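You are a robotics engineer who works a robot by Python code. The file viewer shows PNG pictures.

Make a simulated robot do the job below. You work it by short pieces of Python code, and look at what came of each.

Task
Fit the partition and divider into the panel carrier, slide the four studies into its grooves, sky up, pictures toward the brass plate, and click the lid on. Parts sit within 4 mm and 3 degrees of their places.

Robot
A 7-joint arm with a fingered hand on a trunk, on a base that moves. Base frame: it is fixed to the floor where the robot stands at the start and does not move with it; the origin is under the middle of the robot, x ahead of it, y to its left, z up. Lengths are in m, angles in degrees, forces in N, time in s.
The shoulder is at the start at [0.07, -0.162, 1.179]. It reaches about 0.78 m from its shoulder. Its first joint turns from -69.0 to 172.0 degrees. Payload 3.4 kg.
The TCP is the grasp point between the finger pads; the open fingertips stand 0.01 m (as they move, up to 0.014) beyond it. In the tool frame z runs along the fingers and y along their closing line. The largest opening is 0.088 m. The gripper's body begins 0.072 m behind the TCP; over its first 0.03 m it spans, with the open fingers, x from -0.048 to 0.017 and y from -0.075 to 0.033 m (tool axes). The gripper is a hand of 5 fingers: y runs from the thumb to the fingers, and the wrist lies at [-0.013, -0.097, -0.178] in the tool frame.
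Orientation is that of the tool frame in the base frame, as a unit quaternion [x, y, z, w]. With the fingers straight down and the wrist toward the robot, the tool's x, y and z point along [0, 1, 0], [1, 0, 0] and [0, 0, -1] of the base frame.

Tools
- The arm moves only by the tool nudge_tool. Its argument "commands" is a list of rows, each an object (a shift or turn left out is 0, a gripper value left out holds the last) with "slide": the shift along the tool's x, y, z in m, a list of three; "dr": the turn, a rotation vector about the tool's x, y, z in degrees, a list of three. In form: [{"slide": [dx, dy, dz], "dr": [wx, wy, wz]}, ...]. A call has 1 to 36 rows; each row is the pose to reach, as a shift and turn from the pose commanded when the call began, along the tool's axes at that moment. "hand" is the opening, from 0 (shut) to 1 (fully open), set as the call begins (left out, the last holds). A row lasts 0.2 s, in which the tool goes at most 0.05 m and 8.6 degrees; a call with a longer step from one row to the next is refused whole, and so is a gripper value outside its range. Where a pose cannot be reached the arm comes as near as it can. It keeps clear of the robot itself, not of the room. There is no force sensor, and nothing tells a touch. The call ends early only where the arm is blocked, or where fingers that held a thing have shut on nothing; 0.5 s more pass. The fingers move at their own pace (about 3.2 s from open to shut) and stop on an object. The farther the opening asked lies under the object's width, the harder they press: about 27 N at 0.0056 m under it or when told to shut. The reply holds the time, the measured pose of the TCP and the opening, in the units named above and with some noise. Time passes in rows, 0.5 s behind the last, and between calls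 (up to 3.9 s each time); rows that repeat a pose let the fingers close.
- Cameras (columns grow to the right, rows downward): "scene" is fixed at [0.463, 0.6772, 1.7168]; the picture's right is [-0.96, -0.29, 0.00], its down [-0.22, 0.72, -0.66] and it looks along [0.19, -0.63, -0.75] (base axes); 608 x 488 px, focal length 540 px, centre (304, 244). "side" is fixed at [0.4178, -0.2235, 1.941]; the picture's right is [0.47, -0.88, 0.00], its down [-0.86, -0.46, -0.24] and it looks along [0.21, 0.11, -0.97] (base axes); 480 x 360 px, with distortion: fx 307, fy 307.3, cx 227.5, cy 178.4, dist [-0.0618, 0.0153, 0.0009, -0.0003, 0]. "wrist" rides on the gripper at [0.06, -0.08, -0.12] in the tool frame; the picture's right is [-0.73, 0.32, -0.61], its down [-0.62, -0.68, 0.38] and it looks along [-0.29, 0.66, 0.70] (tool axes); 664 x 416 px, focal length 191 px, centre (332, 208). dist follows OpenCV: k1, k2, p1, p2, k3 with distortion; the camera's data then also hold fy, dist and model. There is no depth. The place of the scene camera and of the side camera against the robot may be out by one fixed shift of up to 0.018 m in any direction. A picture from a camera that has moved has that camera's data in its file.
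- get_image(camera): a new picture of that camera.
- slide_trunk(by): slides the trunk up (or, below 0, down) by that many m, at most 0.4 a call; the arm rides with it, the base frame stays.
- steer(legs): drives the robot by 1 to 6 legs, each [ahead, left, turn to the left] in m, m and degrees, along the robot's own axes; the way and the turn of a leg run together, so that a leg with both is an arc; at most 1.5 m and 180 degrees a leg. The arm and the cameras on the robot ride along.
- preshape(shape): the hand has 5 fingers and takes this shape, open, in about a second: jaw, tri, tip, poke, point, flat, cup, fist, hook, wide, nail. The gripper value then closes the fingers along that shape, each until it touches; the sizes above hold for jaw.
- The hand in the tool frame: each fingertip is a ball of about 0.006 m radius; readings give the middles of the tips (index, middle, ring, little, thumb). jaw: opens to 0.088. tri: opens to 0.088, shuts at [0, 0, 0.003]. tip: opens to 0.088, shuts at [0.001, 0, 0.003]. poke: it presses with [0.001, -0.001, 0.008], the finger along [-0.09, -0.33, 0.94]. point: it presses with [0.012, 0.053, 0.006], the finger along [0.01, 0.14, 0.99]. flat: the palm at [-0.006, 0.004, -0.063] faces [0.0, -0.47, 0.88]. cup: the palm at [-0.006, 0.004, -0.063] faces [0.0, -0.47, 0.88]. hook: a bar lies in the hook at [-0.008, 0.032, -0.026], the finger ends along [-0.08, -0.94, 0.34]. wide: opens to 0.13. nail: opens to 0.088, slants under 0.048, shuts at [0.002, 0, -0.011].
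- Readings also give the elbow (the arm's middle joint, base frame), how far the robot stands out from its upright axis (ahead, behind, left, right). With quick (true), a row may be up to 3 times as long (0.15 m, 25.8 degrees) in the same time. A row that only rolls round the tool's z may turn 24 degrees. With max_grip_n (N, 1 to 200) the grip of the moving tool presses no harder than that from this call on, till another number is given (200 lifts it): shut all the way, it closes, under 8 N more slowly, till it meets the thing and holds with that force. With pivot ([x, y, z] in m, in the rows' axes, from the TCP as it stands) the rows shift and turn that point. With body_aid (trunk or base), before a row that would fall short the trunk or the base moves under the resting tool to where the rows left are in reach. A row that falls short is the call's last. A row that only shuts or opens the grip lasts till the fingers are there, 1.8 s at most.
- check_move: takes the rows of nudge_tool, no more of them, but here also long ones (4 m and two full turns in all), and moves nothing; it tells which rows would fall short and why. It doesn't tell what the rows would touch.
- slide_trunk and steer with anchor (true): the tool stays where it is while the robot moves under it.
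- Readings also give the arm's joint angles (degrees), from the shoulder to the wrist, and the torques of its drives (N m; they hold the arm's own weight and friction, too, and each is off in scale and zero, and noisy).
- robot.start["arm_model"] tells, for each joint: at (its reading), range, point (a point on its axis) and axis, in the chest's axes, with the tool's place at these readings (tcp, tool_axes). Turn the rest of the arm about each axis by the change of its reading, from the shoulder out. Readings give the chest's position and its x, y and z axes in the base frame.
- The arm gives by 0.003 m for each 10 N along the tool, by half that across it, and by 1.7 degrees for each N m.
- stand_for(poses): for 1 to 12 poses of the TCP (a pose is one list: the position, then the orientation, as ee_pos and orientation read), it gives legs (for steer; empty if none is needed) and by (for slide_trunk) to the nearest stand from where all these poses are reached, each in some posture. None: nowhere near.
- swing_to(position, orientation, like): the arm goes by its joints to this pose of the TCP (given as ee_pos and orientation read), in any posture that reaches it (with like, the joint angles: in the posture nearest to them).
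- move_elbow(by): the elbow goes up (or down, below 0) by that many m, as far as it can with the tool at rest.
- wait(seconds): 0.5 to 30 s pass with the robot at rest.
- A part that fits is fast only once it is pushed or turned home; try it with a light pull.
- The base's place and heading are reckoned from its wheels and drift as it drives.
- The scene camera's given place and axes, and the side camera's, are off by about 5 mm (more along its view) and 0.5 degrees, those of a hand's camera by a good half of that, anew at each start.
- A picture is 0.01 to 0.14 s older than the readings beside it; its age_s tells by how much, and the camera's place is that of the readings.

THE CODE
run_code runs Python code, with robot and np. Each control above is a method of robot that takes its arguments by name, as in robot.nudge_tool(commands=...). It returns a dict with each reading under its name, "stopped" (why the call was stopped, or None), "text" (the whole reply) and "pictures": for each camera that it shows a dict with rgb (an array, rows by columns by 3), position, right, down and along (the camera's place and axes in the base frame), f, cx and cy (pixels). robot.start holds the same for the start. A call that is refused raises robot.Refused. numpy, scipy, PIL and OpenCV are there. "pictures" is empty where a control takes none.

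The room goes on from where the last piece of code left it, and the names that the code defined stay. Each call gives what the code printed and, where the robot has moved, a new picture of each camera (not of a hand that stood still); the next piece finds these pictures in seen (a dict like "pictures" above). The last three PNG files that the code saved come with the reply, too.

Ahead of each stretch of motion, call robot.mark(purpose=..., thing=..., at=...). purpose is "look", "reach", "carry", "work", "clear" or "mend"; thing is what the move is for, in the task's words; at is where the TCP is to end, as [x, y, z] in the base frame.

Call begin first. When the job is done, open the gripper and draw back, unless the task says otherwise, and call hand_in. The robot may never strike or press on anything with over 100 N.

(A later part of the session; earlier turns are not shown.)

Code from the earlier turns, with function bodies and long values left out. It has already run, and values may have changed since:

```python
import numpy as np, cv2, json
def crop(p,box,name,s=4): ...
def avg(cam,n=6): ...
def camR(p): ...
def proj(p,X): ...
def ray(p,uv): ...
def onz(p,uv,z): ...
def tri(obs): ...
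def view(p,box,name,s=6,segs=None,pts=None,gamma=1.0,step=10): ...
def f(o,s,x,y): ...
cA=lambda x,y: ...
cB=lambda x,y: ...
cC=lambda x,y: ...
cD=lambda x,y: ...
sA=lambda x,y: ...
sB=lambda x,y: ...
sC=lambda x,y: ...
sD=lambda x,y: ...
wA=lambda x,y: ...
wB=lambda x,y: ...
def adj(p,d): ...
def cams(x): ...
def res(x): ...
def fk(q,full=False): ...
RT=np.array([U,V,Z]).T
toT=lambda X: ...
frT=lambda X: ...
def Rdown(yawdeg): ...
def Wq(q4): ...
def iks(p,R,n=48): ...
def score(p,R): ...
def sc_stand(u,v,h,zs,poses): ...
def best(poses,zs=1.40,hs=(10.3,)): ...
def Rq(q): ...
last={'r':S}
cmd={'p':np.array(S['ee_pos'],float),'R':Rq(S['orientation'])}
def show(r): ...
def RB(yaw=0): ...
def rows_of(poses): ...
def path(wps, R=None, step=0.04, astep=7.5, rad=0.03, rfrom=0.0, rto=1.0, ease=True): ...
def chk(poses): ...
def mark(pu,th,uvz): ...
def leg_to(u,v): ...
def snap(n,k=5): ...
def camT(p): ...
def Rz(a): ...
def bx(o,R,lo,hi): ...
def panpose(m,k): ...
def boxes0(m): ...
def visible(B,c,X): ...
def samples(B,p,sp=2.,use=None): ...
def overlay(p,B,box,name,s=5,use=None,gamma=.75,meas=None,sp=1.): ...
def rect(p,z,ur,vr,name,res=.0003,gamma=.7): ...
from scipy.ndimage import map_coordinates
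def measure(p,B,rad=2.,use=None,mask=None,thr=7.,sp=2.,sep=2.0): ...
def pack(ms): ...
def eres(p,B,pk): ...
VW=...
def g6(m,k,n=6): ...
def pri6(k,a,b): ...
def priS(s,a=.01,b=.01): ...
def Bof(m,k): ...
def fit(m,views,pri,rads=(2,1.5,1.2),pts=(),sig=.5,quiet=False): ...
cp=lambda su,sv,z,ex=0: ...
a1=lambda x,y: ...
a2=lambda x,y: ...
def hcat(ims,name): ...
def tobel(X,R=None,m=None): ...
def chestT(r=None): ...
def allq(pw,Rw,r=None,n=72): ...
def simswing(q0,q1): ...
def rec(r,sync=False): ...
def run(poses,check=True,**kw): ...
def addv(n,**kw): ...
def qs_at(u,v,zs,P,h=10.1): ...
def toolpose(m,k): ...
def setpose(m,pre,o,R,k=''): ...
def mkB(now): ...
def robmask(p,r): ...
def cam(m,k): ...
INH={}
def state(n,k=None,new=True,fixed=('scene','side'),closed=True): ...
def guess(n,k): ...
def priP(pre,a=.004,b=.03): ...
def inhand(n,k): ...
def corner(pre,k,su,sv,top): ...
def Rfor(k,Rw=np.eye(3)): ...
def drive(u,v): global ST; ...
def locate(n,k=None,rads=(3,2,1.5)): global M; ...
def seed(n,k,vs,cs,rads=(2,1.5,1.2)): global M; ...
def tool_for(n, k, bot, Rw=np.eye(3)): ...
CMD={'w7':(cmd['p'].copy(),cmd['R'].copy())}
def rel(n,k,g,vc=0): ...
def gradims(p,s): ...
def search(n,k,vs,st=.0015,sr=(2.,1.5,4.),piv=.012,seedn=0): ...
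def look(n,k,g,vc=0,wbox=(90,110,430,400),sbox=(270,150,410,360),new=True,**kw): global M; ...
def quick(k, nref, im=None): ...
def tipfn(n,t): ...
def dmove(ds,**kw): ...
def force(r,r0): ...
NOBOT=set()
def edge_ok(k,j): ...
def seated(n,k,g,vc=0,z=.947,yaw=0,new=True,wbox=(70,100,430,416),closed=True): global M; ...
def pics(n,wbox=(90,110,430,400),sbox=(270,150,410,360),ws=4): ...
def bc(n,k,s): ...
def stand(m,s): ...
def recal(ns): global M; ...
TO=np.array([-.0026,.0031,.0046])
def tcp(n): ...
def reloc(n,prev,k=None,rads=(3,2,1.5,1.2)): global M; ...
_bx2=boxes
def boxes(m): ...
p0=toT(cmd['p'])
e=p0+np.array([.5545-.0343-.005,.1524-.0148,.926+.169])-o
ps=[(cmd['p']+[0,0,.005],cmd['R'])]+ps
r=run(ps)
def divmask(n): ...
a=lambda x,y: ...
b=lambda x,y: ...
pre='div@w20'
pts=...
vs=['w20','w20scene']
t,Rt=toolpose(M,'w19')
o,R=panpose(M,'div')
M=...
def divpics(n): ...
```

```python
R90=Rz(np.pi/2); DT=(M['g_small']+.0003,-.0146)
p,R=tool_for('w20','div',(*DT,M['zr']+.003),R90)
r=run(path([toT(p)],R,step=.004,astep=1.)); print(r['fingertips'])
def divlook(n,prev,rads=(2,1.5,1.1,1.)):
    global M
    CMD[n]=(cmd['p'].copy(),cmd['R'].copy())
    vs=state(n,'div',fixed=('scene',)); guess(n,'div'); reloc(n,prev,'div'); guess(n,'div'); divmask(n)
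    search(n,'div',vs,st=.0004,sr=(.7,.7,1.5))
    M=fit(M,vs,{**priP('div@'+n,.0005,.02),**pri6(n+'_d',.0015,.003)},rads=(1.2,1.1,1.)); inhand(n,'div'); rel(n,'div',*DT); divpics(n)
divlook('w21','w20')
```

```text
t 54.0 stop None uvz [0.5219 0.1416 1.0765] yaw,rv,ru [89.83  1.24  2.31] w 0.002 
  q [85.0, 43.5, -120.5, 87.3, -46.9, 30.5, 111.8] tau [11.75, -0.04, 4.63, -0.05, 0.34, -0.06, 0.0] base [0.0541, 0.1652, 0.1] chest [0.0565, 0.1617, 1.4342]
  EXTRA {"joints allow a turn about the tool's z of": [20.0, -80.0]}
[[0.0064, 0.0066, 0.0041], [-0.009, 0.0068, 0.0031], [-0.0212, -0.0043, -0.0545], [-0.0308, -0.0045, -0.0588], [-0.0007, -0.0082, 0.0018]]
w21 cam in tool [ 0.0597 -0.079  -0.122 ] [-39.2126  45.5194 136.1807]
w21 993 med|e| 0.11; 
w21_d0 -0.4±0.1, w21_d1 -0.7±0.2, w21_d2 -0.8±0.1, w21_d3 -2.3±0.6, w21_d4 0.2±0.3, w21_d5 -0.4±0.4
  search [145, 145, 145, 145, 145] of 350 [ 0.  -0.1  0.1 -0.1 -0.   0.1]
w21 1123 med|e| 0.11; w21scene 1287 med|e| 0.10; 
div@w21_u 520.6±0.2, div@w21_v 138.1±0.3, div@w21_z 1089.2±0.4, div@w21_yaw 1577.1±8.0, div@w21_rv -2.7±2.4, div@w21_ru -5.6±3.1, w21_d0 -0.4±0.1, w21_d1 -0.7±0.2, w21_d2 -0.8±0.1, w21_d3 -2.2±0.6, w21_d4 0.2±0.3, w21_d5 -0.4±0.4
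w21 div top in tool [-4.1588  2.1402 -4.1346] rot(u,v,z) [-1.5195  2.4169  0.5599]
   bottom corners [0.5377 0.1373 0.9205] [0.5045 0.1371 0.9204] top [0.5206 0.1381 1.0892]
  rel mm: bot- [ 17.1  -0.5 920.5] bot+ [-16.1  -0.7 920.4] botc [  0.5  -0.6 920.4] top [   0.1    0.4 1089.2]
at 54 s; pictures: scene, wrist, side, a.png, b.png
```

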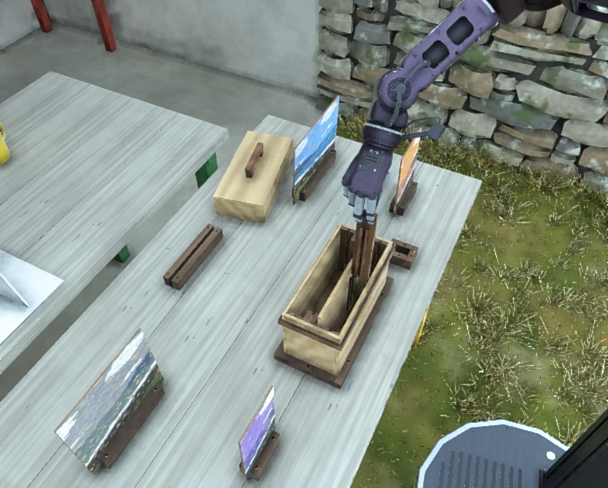

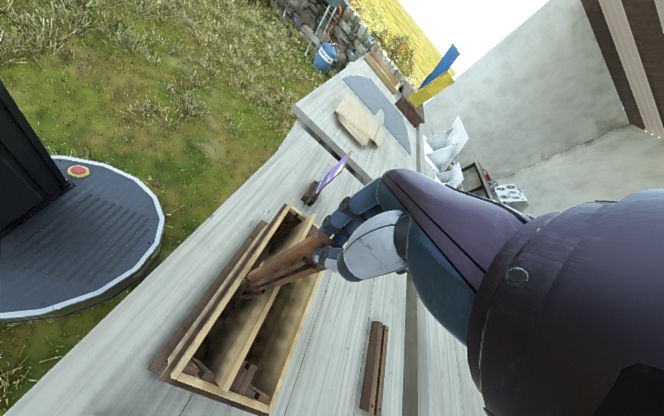

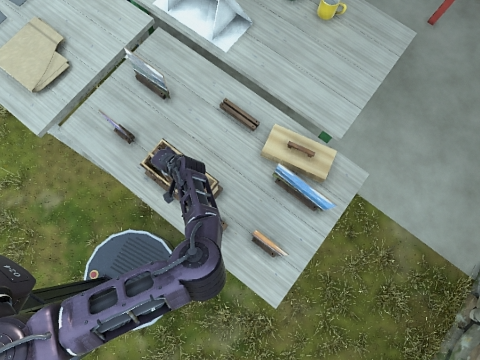

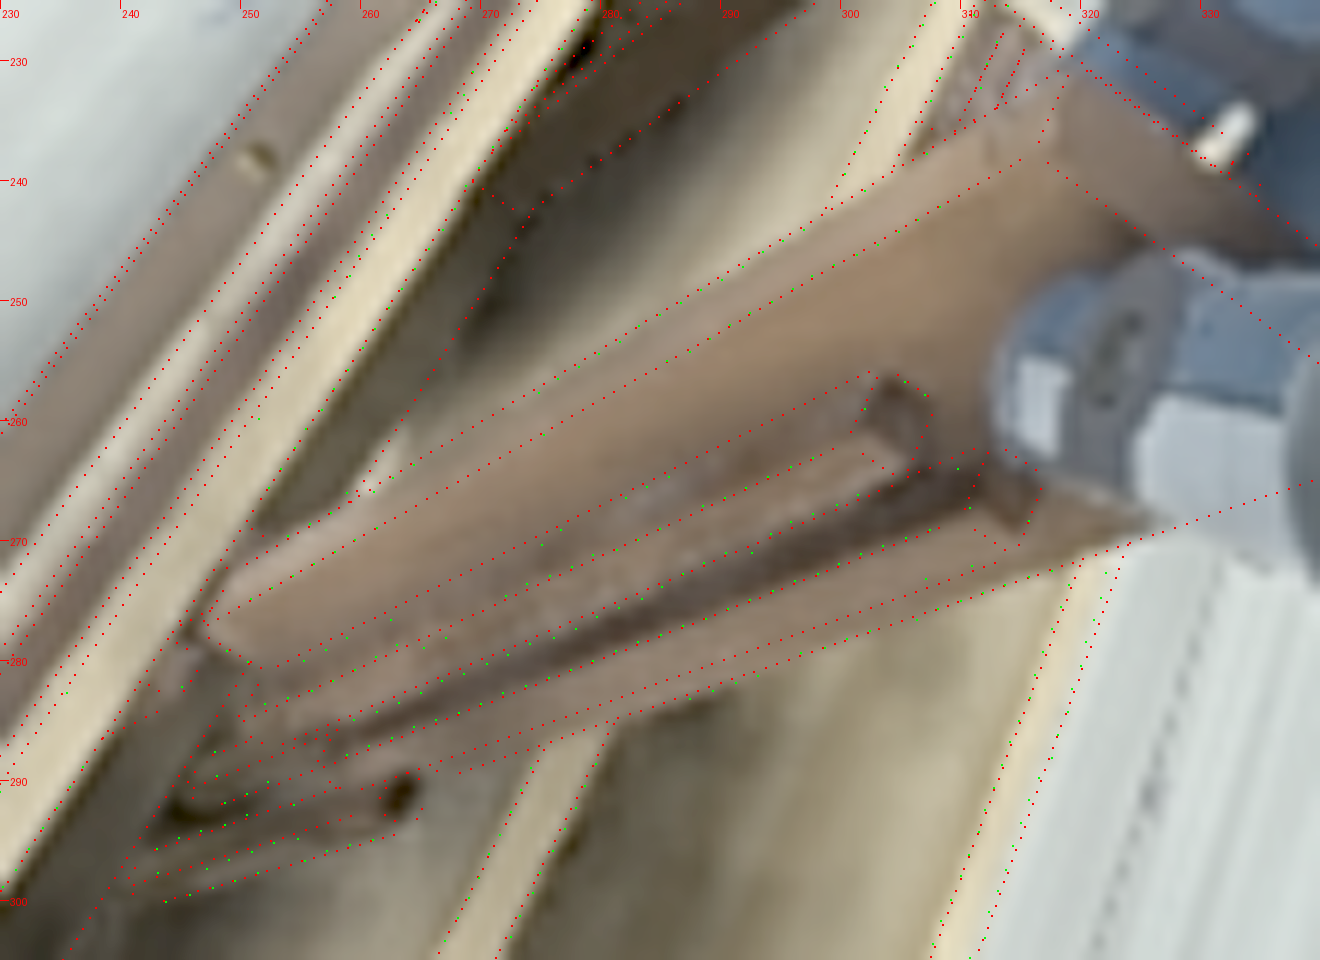

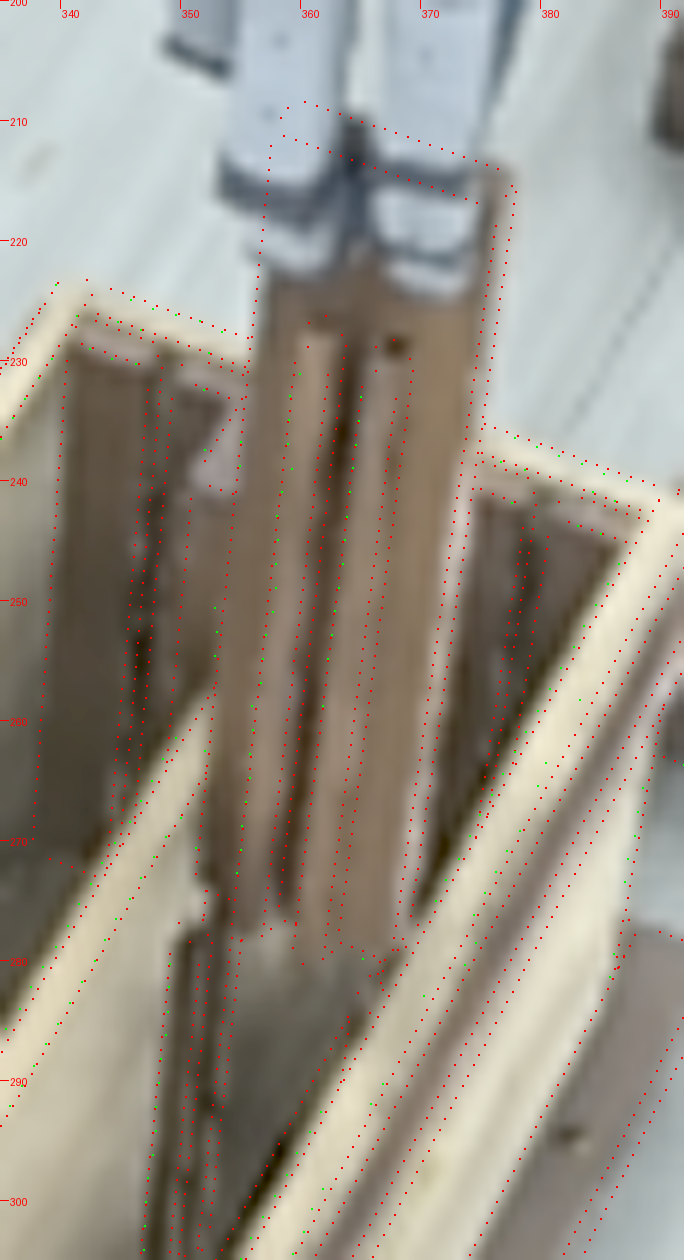

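```python
r0=last['r']
r=dmove([(-.0002,.0006,-.002),(-.0002,.0006,-.005),(-.0002,.0006,-.008),(-.0002,.0006,-.011)]); print('lag',toT(r['ee_pos']-cmd['p']),'F',force(r,r0),r['fingertips'])
divlook('w22','w21')
```

```text
t 55.2 stop None uvz [0.5209 0.1415 1.0658] yaw,rv,ru [89.83  1.24  2.31] w 0.002 
  q [83.0, 43.0, -119.8, 85.8, -46.5, 30.2, 110.3] tau [11.98, -0.03, 4.35, 0.13, 0.3, -0.17, -0.01] base [0.0541, 0.1652, 0.1] chest [0.0565, 0.1616, 1.4342]
  EXTRA {"joints allow a turn about the tool's z of": [20.0, -80.0]}
lag [0.0005 0.0018 0.0004] F [ 0.3  0.2 -0.4] [[0.0064, 0.0066, 0.0041], [-0.009, 0.0068, 0.0031], [-0.0212, -0.0043, -0.0545], [-0.0308, -0.0045, -0.0588], [-0.0007, -0.0082, 0.0018]]
w22 cam in tool [ 0.0577 -0.08   -0.1192] [-39.4022  45.5575 136.1979]
w22 1001 med|e| 0.11; 
w22_d0 -1.0±0.1, w22_d1 -0.1±0.2, w22_d2 1.6±0.1, w22_d3 -2.9±0.6, w22_d4 2.7±0.3, w22_d5 2.3±0.3
  search [138, 138, 138, 138, 138] of 344 [ 0.1  0.1 -0.   0.3 -0.3 -0.1]
w22 1161 med|e| 0.10; w22scene 1280 med|e| 0.10; 
div@w22_u 520.7±0.2, div@w22_v 137.9±0.3, div@w22_z 1078.0±0.4, div@w22_yaw 1576.8±7.6, div@w22_rv -3.1±2.6, div@w22_ru -1.6±3.6, w22_d0 -1.0±0.1, w22_d1 -0.1±0.2, w22_d2 1.6±0.1, w22_d3 -2.8±0.5, w22_d4 2.7±0.3, w22_d5 2.3±0.3
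w22 div top in tool [-4.1482  2.0393 -4.1024] rot(u,v,z) [-1.6009  2.2265  0.489 ]
   bottom corners [0.5379 0.1377 0.9093] [0.5047 0.1375 0.9092] top [0.5207 0.1379 1.078 ]
  rel mm: bot- [ 17.3  -0.1 909.3] bot+ [-15.9  -0.2 909.2] botc [  0.7  -0.2 909.2] top [   0.2    0.1 1078. ]
at 55 s; pictures: scene, wrist, side, a.png, b.png
```

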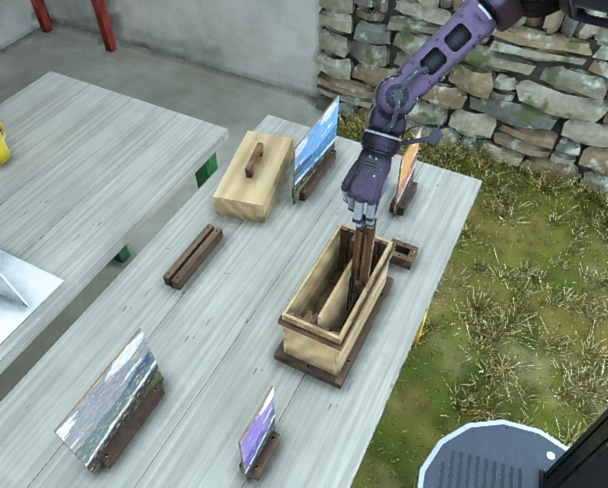

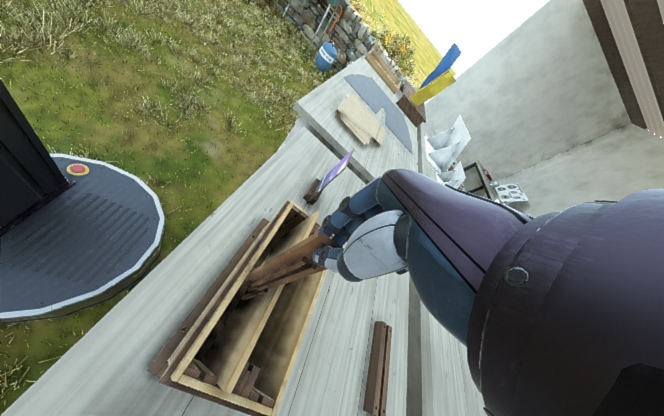

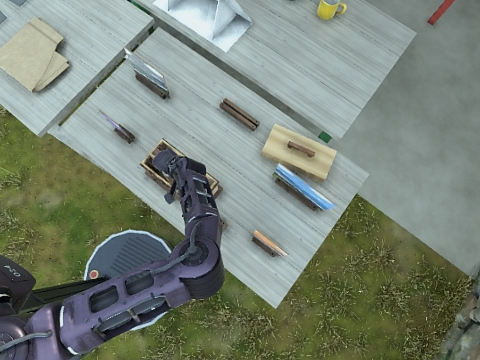

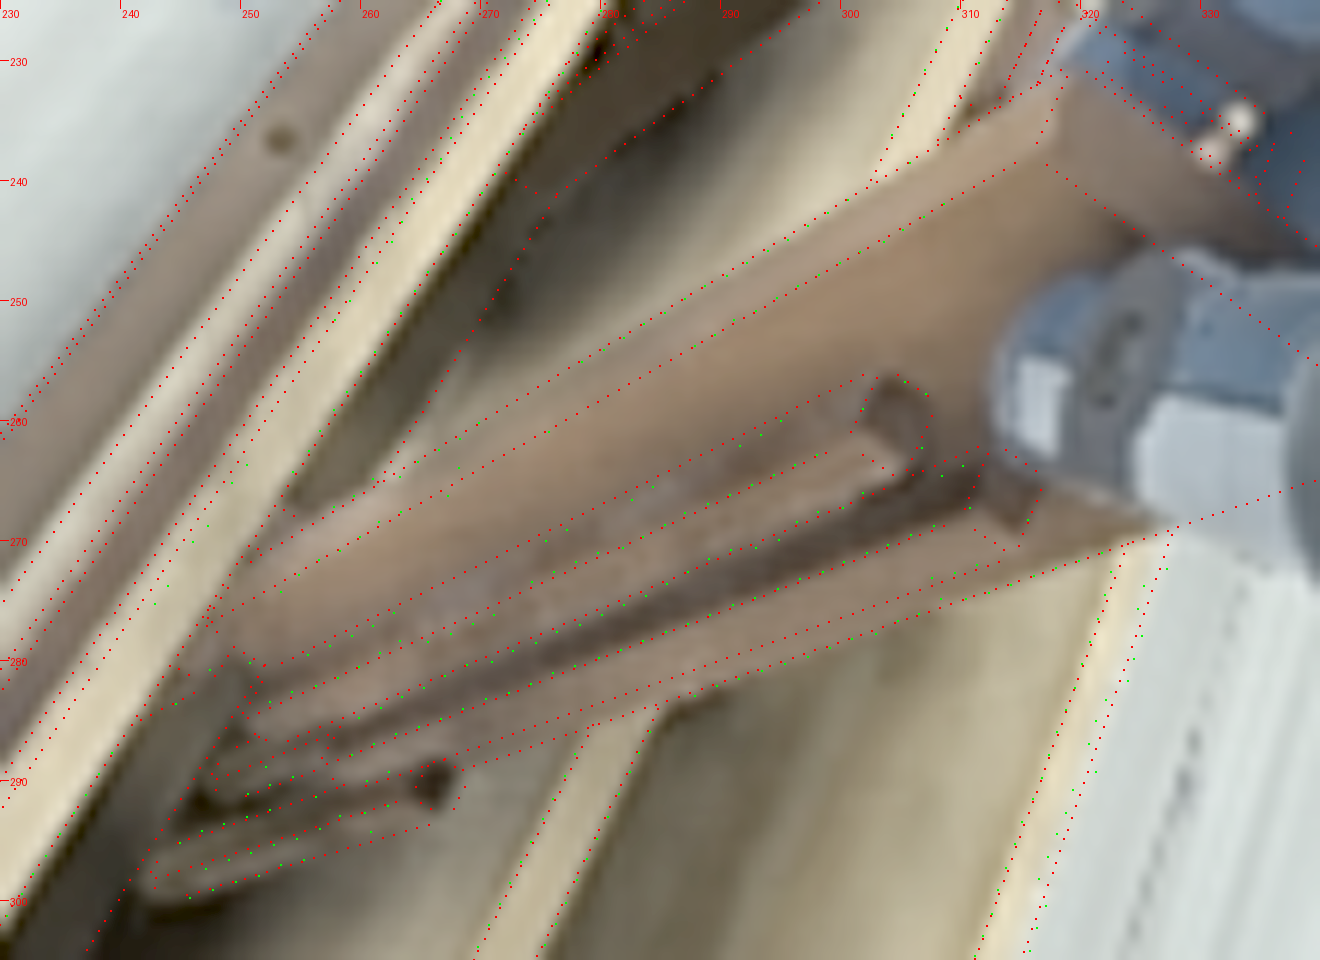

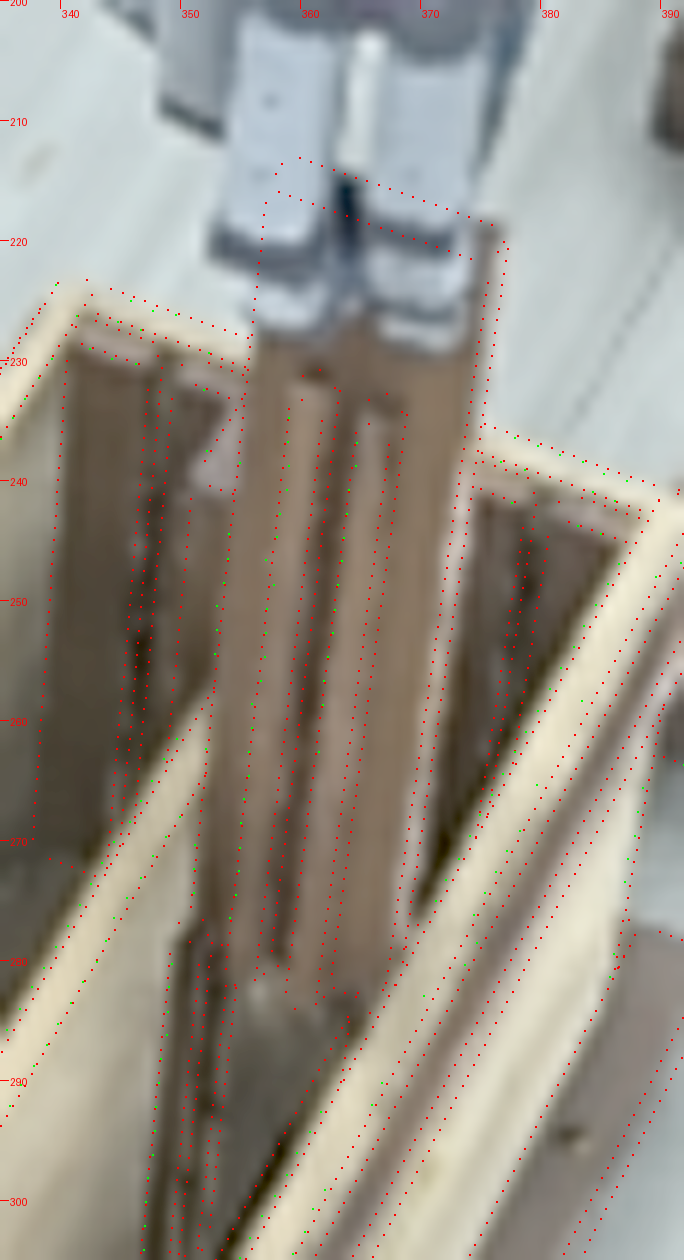

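```python
zs=np.cumsum([.006,.012,.018,.02,.02,.02,.016,.012,.007,.004,.002])
r=dmove([(-.0004*min(1,z/.05),0,-z) for z in zs]); print('lag',toT(r['ee_pos']-cmd['p']),r['fingertips'])
n='w23'; CMD[n]=(cmd['p'].copy(),cmd['R'].copy()); NOBOT.add('div')
vs=state(n,'div',fixed=('scene',)); guess(n,'div'); reloc(n,'w22','div'); guess(n,'div')
rel(n,'div',*DT); pics(n,(230,160,430,350),(310,220,400,330),6)
```

```text
t 57.6 stop None uvz [0.5212 0.1422 0.931 ] yaw,rv,ru [89.84  1.13  2.32] w 0.0018 
  q [58.4, 31.5, -106.4, 56.4, -39.4, 34.3, 87.5] tau [8.34, 1.26, 1.58, -0.43, -0.17, 0.01, -0.1] base [0.0541, 0.1652, 0.1] chest [0.0534, 0.1612, 1.4343]
  EXTRA {"joints allow a turn about the tool's z of": [190.0, -30.0]}
lag [0.0012 0.0024 0.0026] [[0.0064, 0.0066, 0.0041], [-0.009, 0.0068, 0.0031], [-0.0212, -0.0043, -0.0545], [-0.0308, -0.0045, -0.0588], [-0.0007, -0.0082, 0.0018]]
w23 cam in tool [ 0.0581 -0.08   -0.1215] [-39.3687  45.7058 136.154 ]
w23 1214 med|e| 0.20; 
w23_d0 -0.8±0.1, w23_d1 -0.3±0.1, w23_d2 1.2±0.1, w23_d3 -2.6±0.4, w23_d4 2.7±0.2, w23_d5 1.5±0.3
  rel mm: bot- [ 17.6   0.7 776.5] bot+ [-15.6   0.6 776.4] botc [  1.    0.7 776.4] top [  0.3   0.6 945.2]
at 58 s; pictures: scene, wrist, side, a.png, b.png
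```

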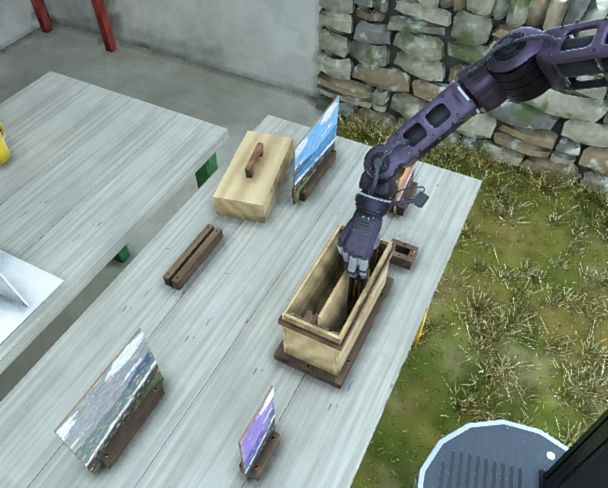

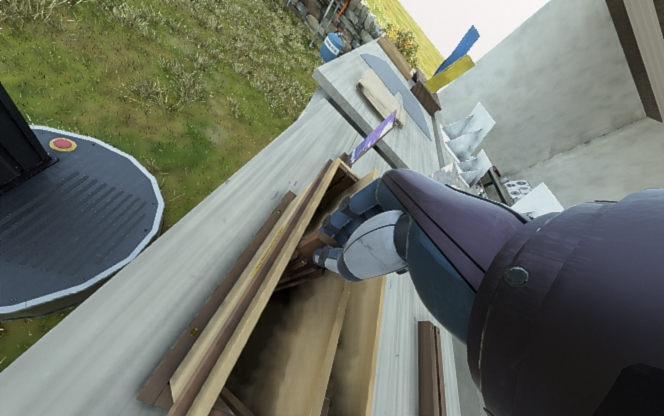

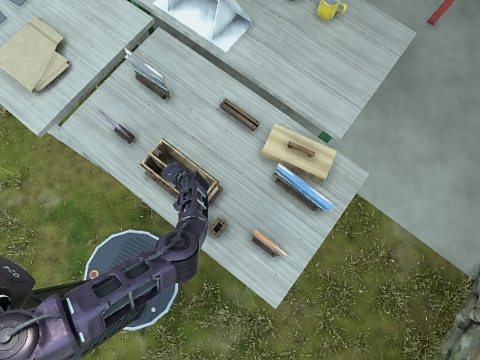

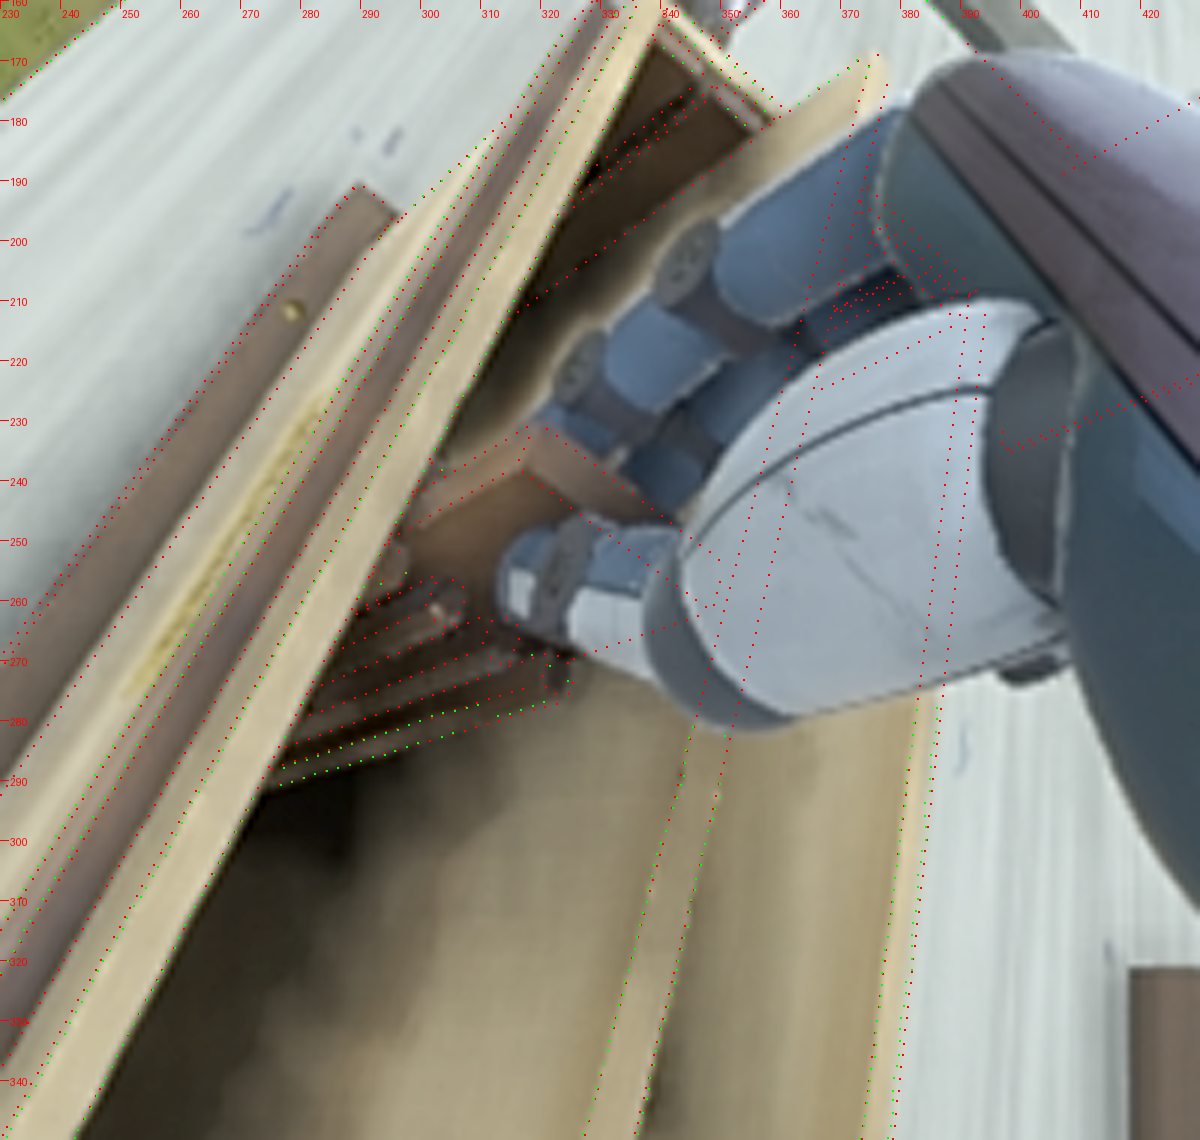

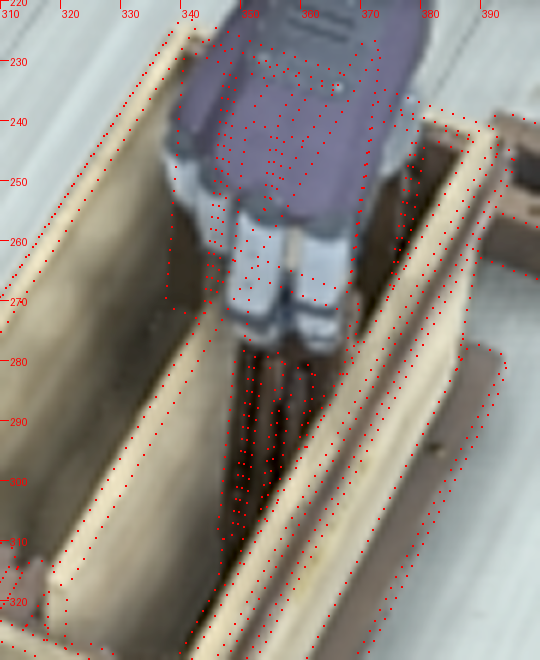

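```python
def bel(X,R=None):
    # commanded TCP (table axes) that puts the true pinch point at model point X
    Rt=RT.T@(RB() if R is None else R); return tobel(np.array(X)-Rt@TO)
def chain(segs):
    sv=dict(cmd); out=[]
    for wps,R,kw in segs:
        ps=path(wps,R,**kw); out.append(ps); cmd['p'],cmd['R']=ps[-1]
    cmd.update(sv); return out
def chkall(out):
    allp=[p for ps in out for p in ps]; k=int(np.ceil(len(allp)/32)); sel=[]
    for ps in out: sel+=ps[::-1][::k][::-1]
    print([len(ps[::k]) for ps in out],robot.check_move(commands=rows_of(sel))['text'].split('\n')[0])
p0=toT(cmd['p']); g=bel((.557,-.2454,.985)); h=bel((.516,.207,1.105))
out=chain([([p0+[0,0,.06],g+[0,.04,.025],g],RB(),dict(step=.03,astep=8,rfrom=.14,rto=.95)),([g-[0,0,.044]],None,{}),([g+[0,0,.03],g+[-.02,.08,.14],h+[0,-.04,.03],h],None,{}),([h-[0,0,.16]],None,{})])
chkall(out)
```

```text
[8, 1, 8, 3] every row is in reach
at 58 s; pictures: scene, wrist, side
```

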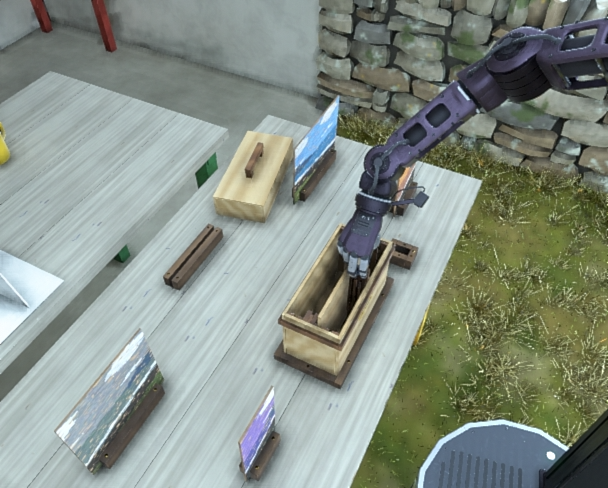

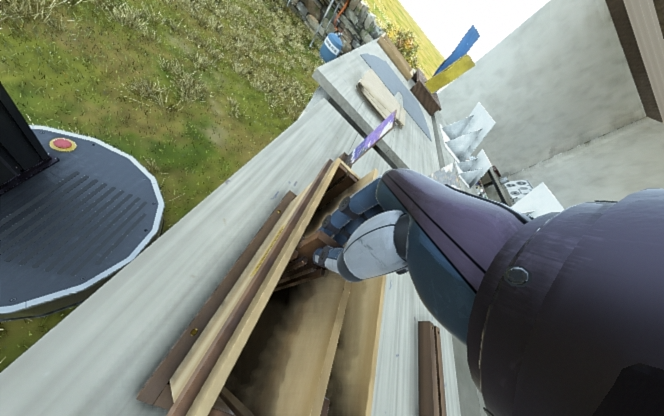

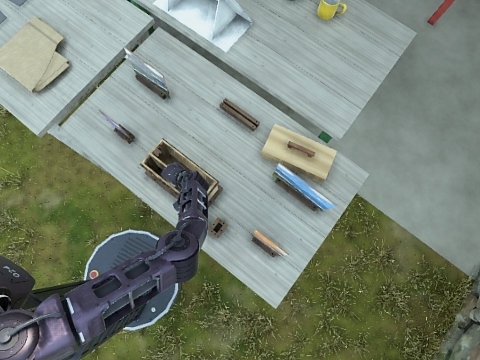

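```python
mark('clear','divider',(.52,.14,.99))
r=run([(cmd['p'],cmd['R'])],hand=.28)
mark('reach','orange study',bel((.556,-.2454,.941)))
r=run([(cmd['p']+[0,0,.006],cmd['R'])]+out[0])
n='w24'; vs=state(n,closed=False); reloc(n,'none',rads=(5,4,3,2,1.5,1.2)); print(tcp(n))
pics(n,(120,130,450,416),(350,90,460,260))
```

```text
t 59.0 stop None uvz [0.5217 0.1415 0.9292] yaw,rv,ru [89.84  1.33  2.07] w 0.026 
  q [58.1, 31.3, -106.4, 56.0, -39.4, 34.4, 87.3] tau [12.28, 2.18, 3.15, 0.4, 0.3, 0.1, 0.02] base [0.0541, 0.1652, 0.1] chest [0.0559, 0.1613, 1.4338]
  EXTRA {"joints allow a turn about the tool's z of": [190.0, -30.0]}
t 63.7 stop None uvz [ 0.5594 -0.2368  0.9816] yaw,rv,ru [ 0.16 -0.01 -0.16] w 0.0261 
  q [67.6, 66.4, -125.1, 63.9, -20.6, -0.3, 132.1] tau [8.39, 4.35, 2.53, -1.34, 0.08, -0.33, 0.07] base [0.0541, 0.1652, 0.1] chest [0.0549, 0.1598, 1.4339]
  EXTRA {"joints allow a turn about the tool's z of": [10.0, 0.0]}
w24 cam in tool [ 0.059  -0.0783 -0.1197] [-39.3351  45.4331 136.0807]
w24 838 med|e| 0.20; 
w24_d0 -0.4±0.1, w24_d1 2.2±0.3, w24_d2 0.9±0.1, w24_d3 1.5±0.7, w24_d4 -0.6±0.3, w24_d5 0.9±0.5
[ 0.5581 -0.2409  0.9853]
at 64 s; pictures: scene, wrist, side, a.png, b.png
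```

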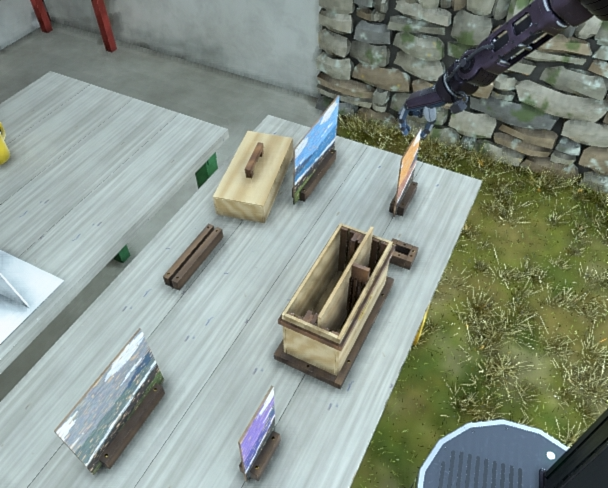

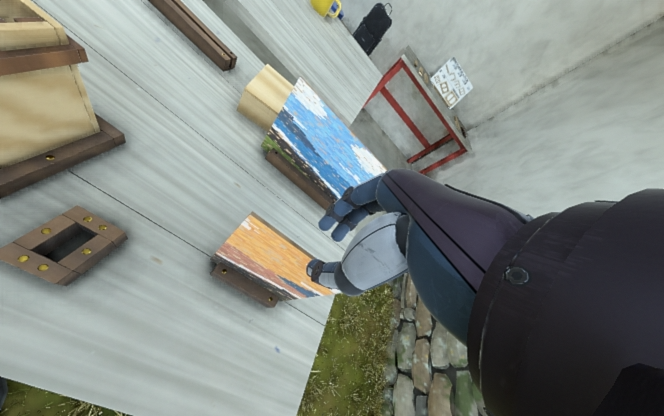

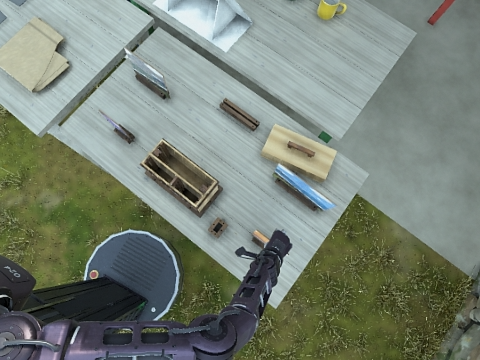

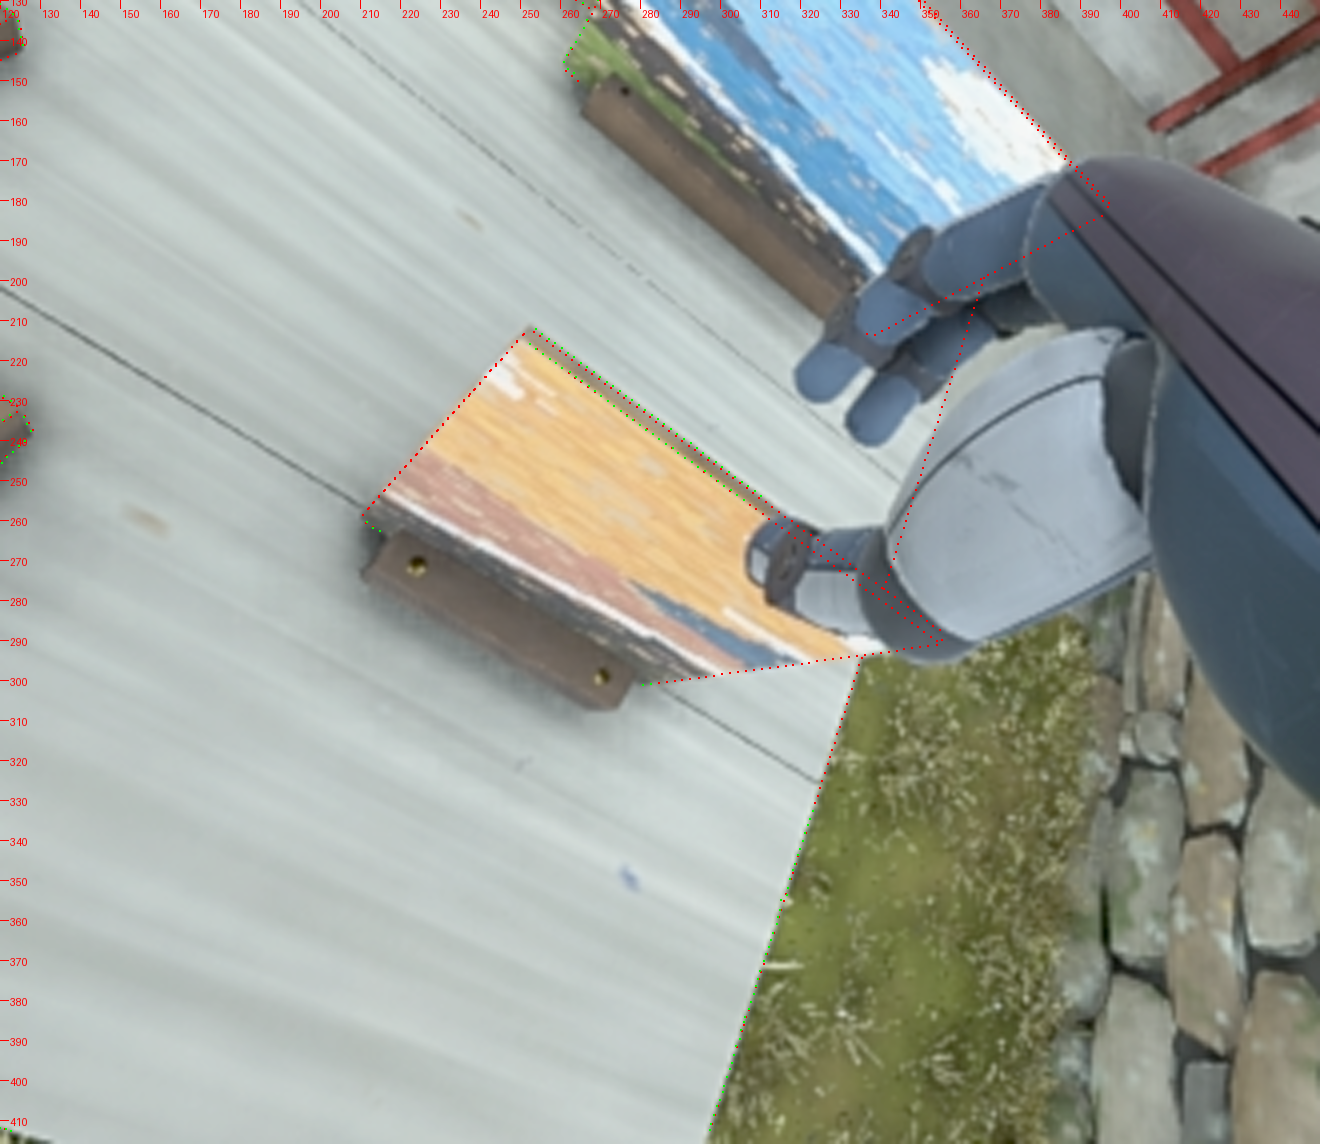

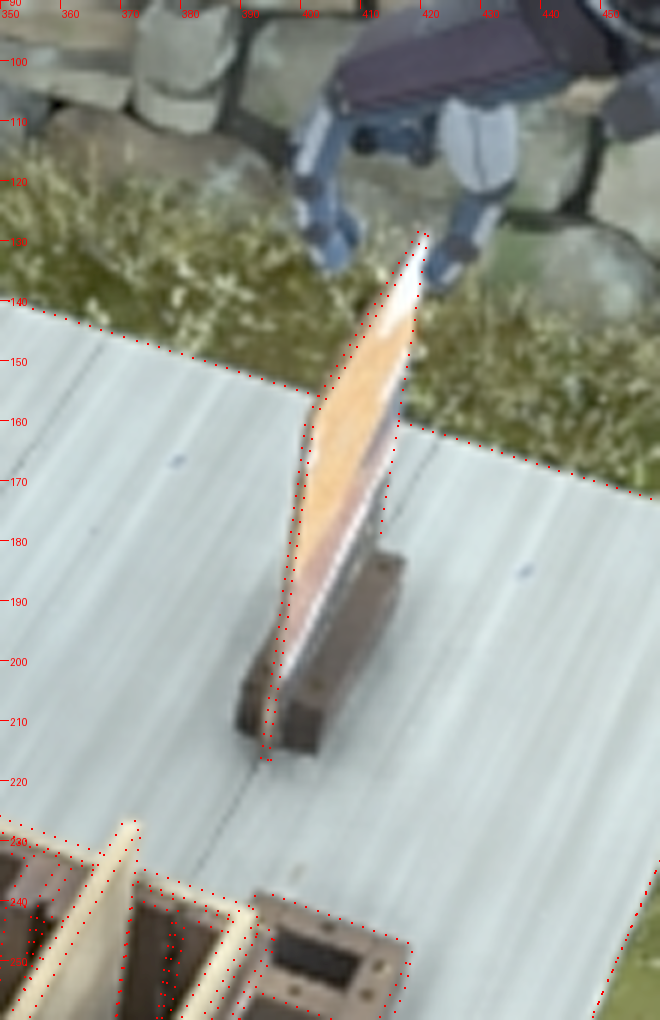

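```python
STUD=('blue','gray','orange','purple')
def measure(p,B,rad=2.,use=None,mask=None,thr=7.,sp=2.,sep=2.0):
    al=[s for s in samples(B,p,.5) if edge_ok(s[0],s[1])]
    ss=[s for s in samples(B,p,sp,use) if edge_ok(s[0],s[1])]
    if mask is not None: ss=[s for s in ss if not mask[int(s[3][1]),int(s[3][0])]]
    if not ss: return []
    AQ=np.array([s[3] for s in al]); AK=np.array([s[0]+'#'+str(s[1]) for s in al]); AB=np.array([s[0] for s in al])
    from scipy.spatial import cKDTree
    T=cKDTree(AQ)
    if 'spl' not in p:
        from scipy.ndimage import spline_filter
        p['spl']=[spline_filter(p['rgb'][...,c].astype(float)) for c in range(3)]
    ts=np.arange(-rad-.6,rad+.61,.1); out=[]
    for k,j,L,q,n in ss:
        idx=np.array(T.query_ball_point(q,sep),int); idx=idx[AK[idx]!=k+'#'+str(j)]
        if len(idx):
            if not(k in STUD and (AB[idx]==k).all() and abs((AQ[idx]-q)@n).max()<.6): continue
        tg=np.array([n[1],-n[0]]); Q=q[None,None]+ts[:,None,None]*n+np.array([-.8,0,.8])[None,:,None]*tg-.5
        pr=np.stack([map_coordinates(p['spl'][c],[Q[...,1],Q[...,0]],prefilter=False,mode='nearest').mean(1) for c in range(3)],1)
        g=np.linalg.norm(pr[10:]-pr[:-10],axis=1)/1.73; tt=ts[5:-5]
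        pk=np.where((g[1:-1]>g[:-2])&(g[1:-1]>=g[2:])&(g[1:-1]>thr))[0]+1
        if not len(pk): continue
        i=pk[np.argmax(g[pk]*np.exp(-(tt[pk]/rad)**2))]
        out.append((k,j,L,q+tt[i]*n,n,min(1,g[i]/25)))
    return out
HO=np.zeros((416,664),np.uint8);cv2.fillPoly(HO,[np.array([(664,180),(520,205),(395,163),(345,182),(315,220),(318,236),(328,244),(322,256),(303,262),(302,285),(345,299),(372,294),(404,280),(420,318),(465,352),(470,416),(664,416)],np.int32)],1)
def refine_stand(n,k,others):
    global M
    VW[n]['mask']=HO
    for o in others: VW[o]['use']=lambda b:b==k
    M=fit(M,[n]+others,{**{f'{n}_d{i}':(None,.0015 if i<3 else .003) for i in range(6)},**{k+s:(None,.002) for s in('_u','_v','_z','_w','_h')},k+'_t':(.003,.0003),k+'_rv':(None,.01),k+'_yaw':(None,.01)},rads=(2,1.5,1.2))
    for o in others: VW[o]['use']=None
    o,R=panpose(M,k); b=o+R@[0,0,-M[k+'_h']]; print('top',o,'bottom',b,'tcp',tcp(n)); return o,b
o,b=refine_stand('w24','orange',['scene','w0','w1','w7'])
def grab(n,k,o,b,depth=.009,F=14):
    d=np.array([b[0],o[1],o[2]-depth])-tcp(n); print('delta',d)
    t,Rt=toolpose(M,n); INH[k]=(Rt.T@(np.array([b[0],o[1],o[2]])-t-d),Rt.T@Rz(M[k+'_yaw']))
    dmove([d*[.5,.7,.25],d*[.8,1,.6],d*[1,1,.87],d])
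    r=run([(cmd['p'],cmd['R'])],hand=0.,max_grip_n=F); print(r['fingertips'])
grab('w24','orange',o,b)
```

```text
w24 941 med|e| 0.13; scene 22 med|e| 0.21; w0 90 med|e| 0.10; w1 76 med|e| 0.19; w7 118 med|e| 0.19; 
w24_d0 0.1±0.1, w24_d1 1.9±0.2, w24_d2 1.1±0.1, w24_d3 1.9±0.5, w24_d4 0.7±0.4, w24_d5 2.0±0.5, orange_u 561.0±0.1, orange_v -245.2±0.1, orange_z 951.6±0.3, orange_w 128.9±0.2, orange_h 181.8±1.7, orange_t 3.6±0.1, orange_rv 27.8±1.4, orange_yaw 2.8±1.2
top [ 0.561  -0.2452  0.9516] bottom [ 0.5559 -0.2452  0.7699] tcp [ 0.5586 -0.2411  0.9854]
delta [-0.0026 -0.0041 -0.0428]
t 64.8 stop None uvz [ 0.5579 -0.2415  0.938 ] yaw,rv,ru [ 0.07  0.07 -0.09] w 0.0261 
  q [47.5, 61.2, -101.3, 51.2, -21.7, 4.6, 125.1] tau [7.6, 7.04, 2.49, -1.12, 0.03, -0.32, 0.02] base [0.0541, 0.1652, 0.1] chest [0.0548, 0.1598, 1.4339]
  EXTRA {"joints allow a turn about the tool's z of": [0.0, -20.0]}
t 66.8 stop None uvz [ 0.5581 -0.2411  0.9379] yaw,rv,ru [ 0.07  0.07 -0.09] w 0.0014 
  q [47.5, 61.2, -101.3, 51.3, -21.7, 4.4, 125.1] tau [7.46, 7.55, 2.76, -1.62, 0.03, -0.21, -0.04] base [0.0541, 0.1652, 0.1] chest [0.0548, 0.1598, 1.4339]
  EXTRA {"joints allow a turn about the tool's z of": [0.0, -20.0]}
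[[0.007, 0.0032, 0.0035], [-0.0077, 0.0039, 0.0021], [-0.0208, -0.0056, -0.0499], [-0.0289, -0.0066, -0.0554], [0.0003, -0.0069, 0.0021]]
at 67 s; pictures: scene, wrist, side
```

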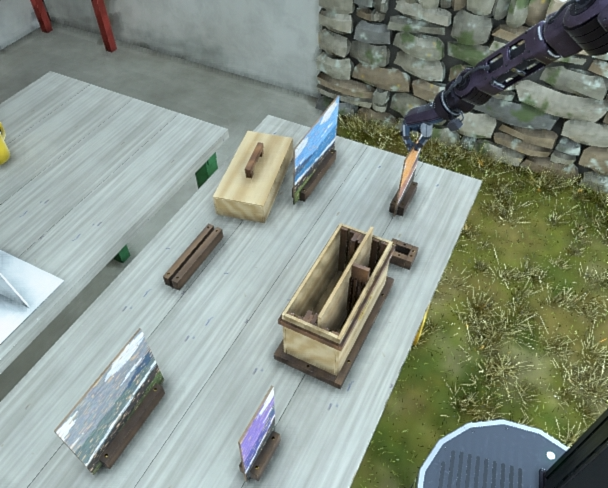

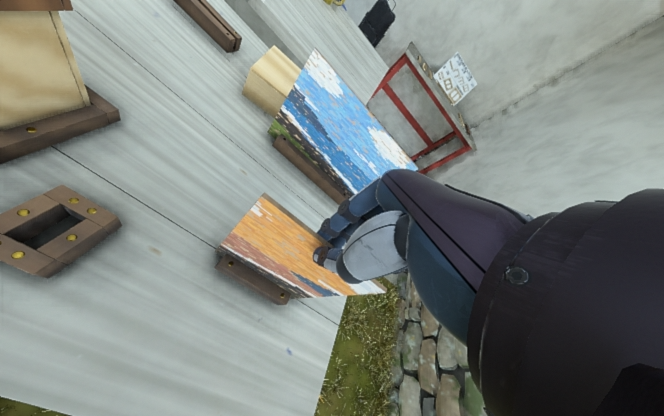

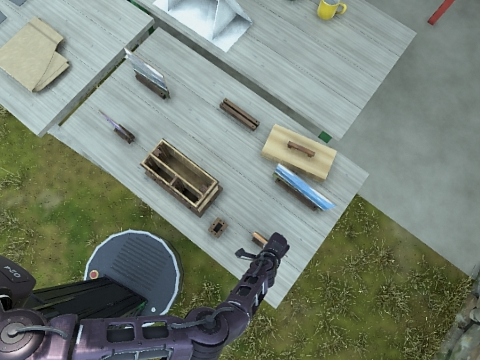

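```python
OT=(M['g_small'],.0547)
def cpos(g,vc,z): return np.array([M['cu'],M['cv'],0])+Rz(M['cyaw'])@[g,vc,z]
mark('carry','orange study',bel(cpos(*OT,.948)))
p0=toT(cmd['p']); h=bel(cpos(OT[0]-.001,OT[1]+.001,.957+.173))
ps=[(cmd['p']+[0,0,.005],cmd['R'])]+path([p0+[0,0,.08],np.array([.53,-.11,1.14]),h+[0,-.06,.014],h],step=.03,rad=.05)
r=run(ps); print(r['fingertips'])
def look(n,k,g,vc=0,prev='none',wbox=(90,150,430,370),sbox=(270,190,410,370),new=True,**kw):
    global M
    CMD[n]=(cmd['p'].copy(),cmd['R'].copy())
    vs=state(n,k,new); guess(n,k); reloc(n,prev,k,(4,3,2,1.5) if prev=='none' else (3,2,1.5)); guess(n,k)
    VW[n+'scene']['sep']=1.2
    search(n,k,vs,**kw); seed(n,k,vs,[],(1.2,1.1,1.)); rel(n,k,g,vc); pics(n,wbox,sbox)
    return vs
v=look('w25','orange',*OT)
```

```text
t 72.8 stop None uvz [0.5219 0.2158 1.1268] yaw,rv,ru [ 0.07  0.07 -0.09] w 0.0001 
  q [92.2, 24.5, -119.8, 110.5, 42.7, -72.9, 113.2] tau [12.79, -0.64, 4.38, -0.13, -0.47, -0.15, 0.02] base [0.0541, 0.1652, 0.1] chest [0.0545, 0.1623, 1.4337]
  EXTRA {"joints allow a turn about the tool's z of": [90.0, -60.0]}
[[0.007, 0.0029, 0.004], [-0.0079, 0.004, 0.0036], [-0.0216, -0.0043, -0.0546], [-0.0308, -0.0036, -0.0602], [-0.0006, -0.0074, 0.0015]]
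w25 cam in tool [ 0.0586 -0.0784 -0.1201] [-39.4397  45.41   136.0042]
w25 983 med|e| 0.12; 
w25_d0 -1.6±0.1, w25_d1 0.1±0.2, w25_d2 -0.6±0.1, w25_d3 2.2±0.3, w25_d4 -0.3±0.3, w25_d5 0.8±0.2
  search [150, 150, 150, 150, 148] of 234 [-1.5 -0.6 -0.1  1.   0.2  0.1]
w25 1046 med|e| 0.11; w25scene 1641 med|e| 0.15; w25side 537 med|e| 0.10; 
w25_d0 -1.6±0.1, w25_d1 0.1±0.2, w25_d2 -0.6±0.1, w25_d3 2.2±0.3, w25_d4 -0.3±0.3, w25_d5 0.8±0.2, orange@w25_u 517.9±0.3, orange@w25_v 206.7±0.2, orange@w25_z 1136.9±0.4, orange@w25_yaw 5.3±2.2, orange@w25_rv 6.4±1.5, orange@w25_ru 37.9±2.6
w25 orange top in tool [-5.0794  1.5442 -2.9503] rot(u,v,z) [2.2462 0.2035 0.159 ]
   bottom corners [0.5171 0.1491 0.9529] [0.5164 0.2779 0.9577] top [0.5179 0.2067 1.1369]
  rel mm: bot- [ -3.2 -57.9 952.9] bot+ [ -3.6  70.9 957.7] botc [ -3.4   6.5 955.3] top [  -2.2   -0.4 1136.9]
at 73 s; pictures: scene, wrist, side, a.png, b.png
```

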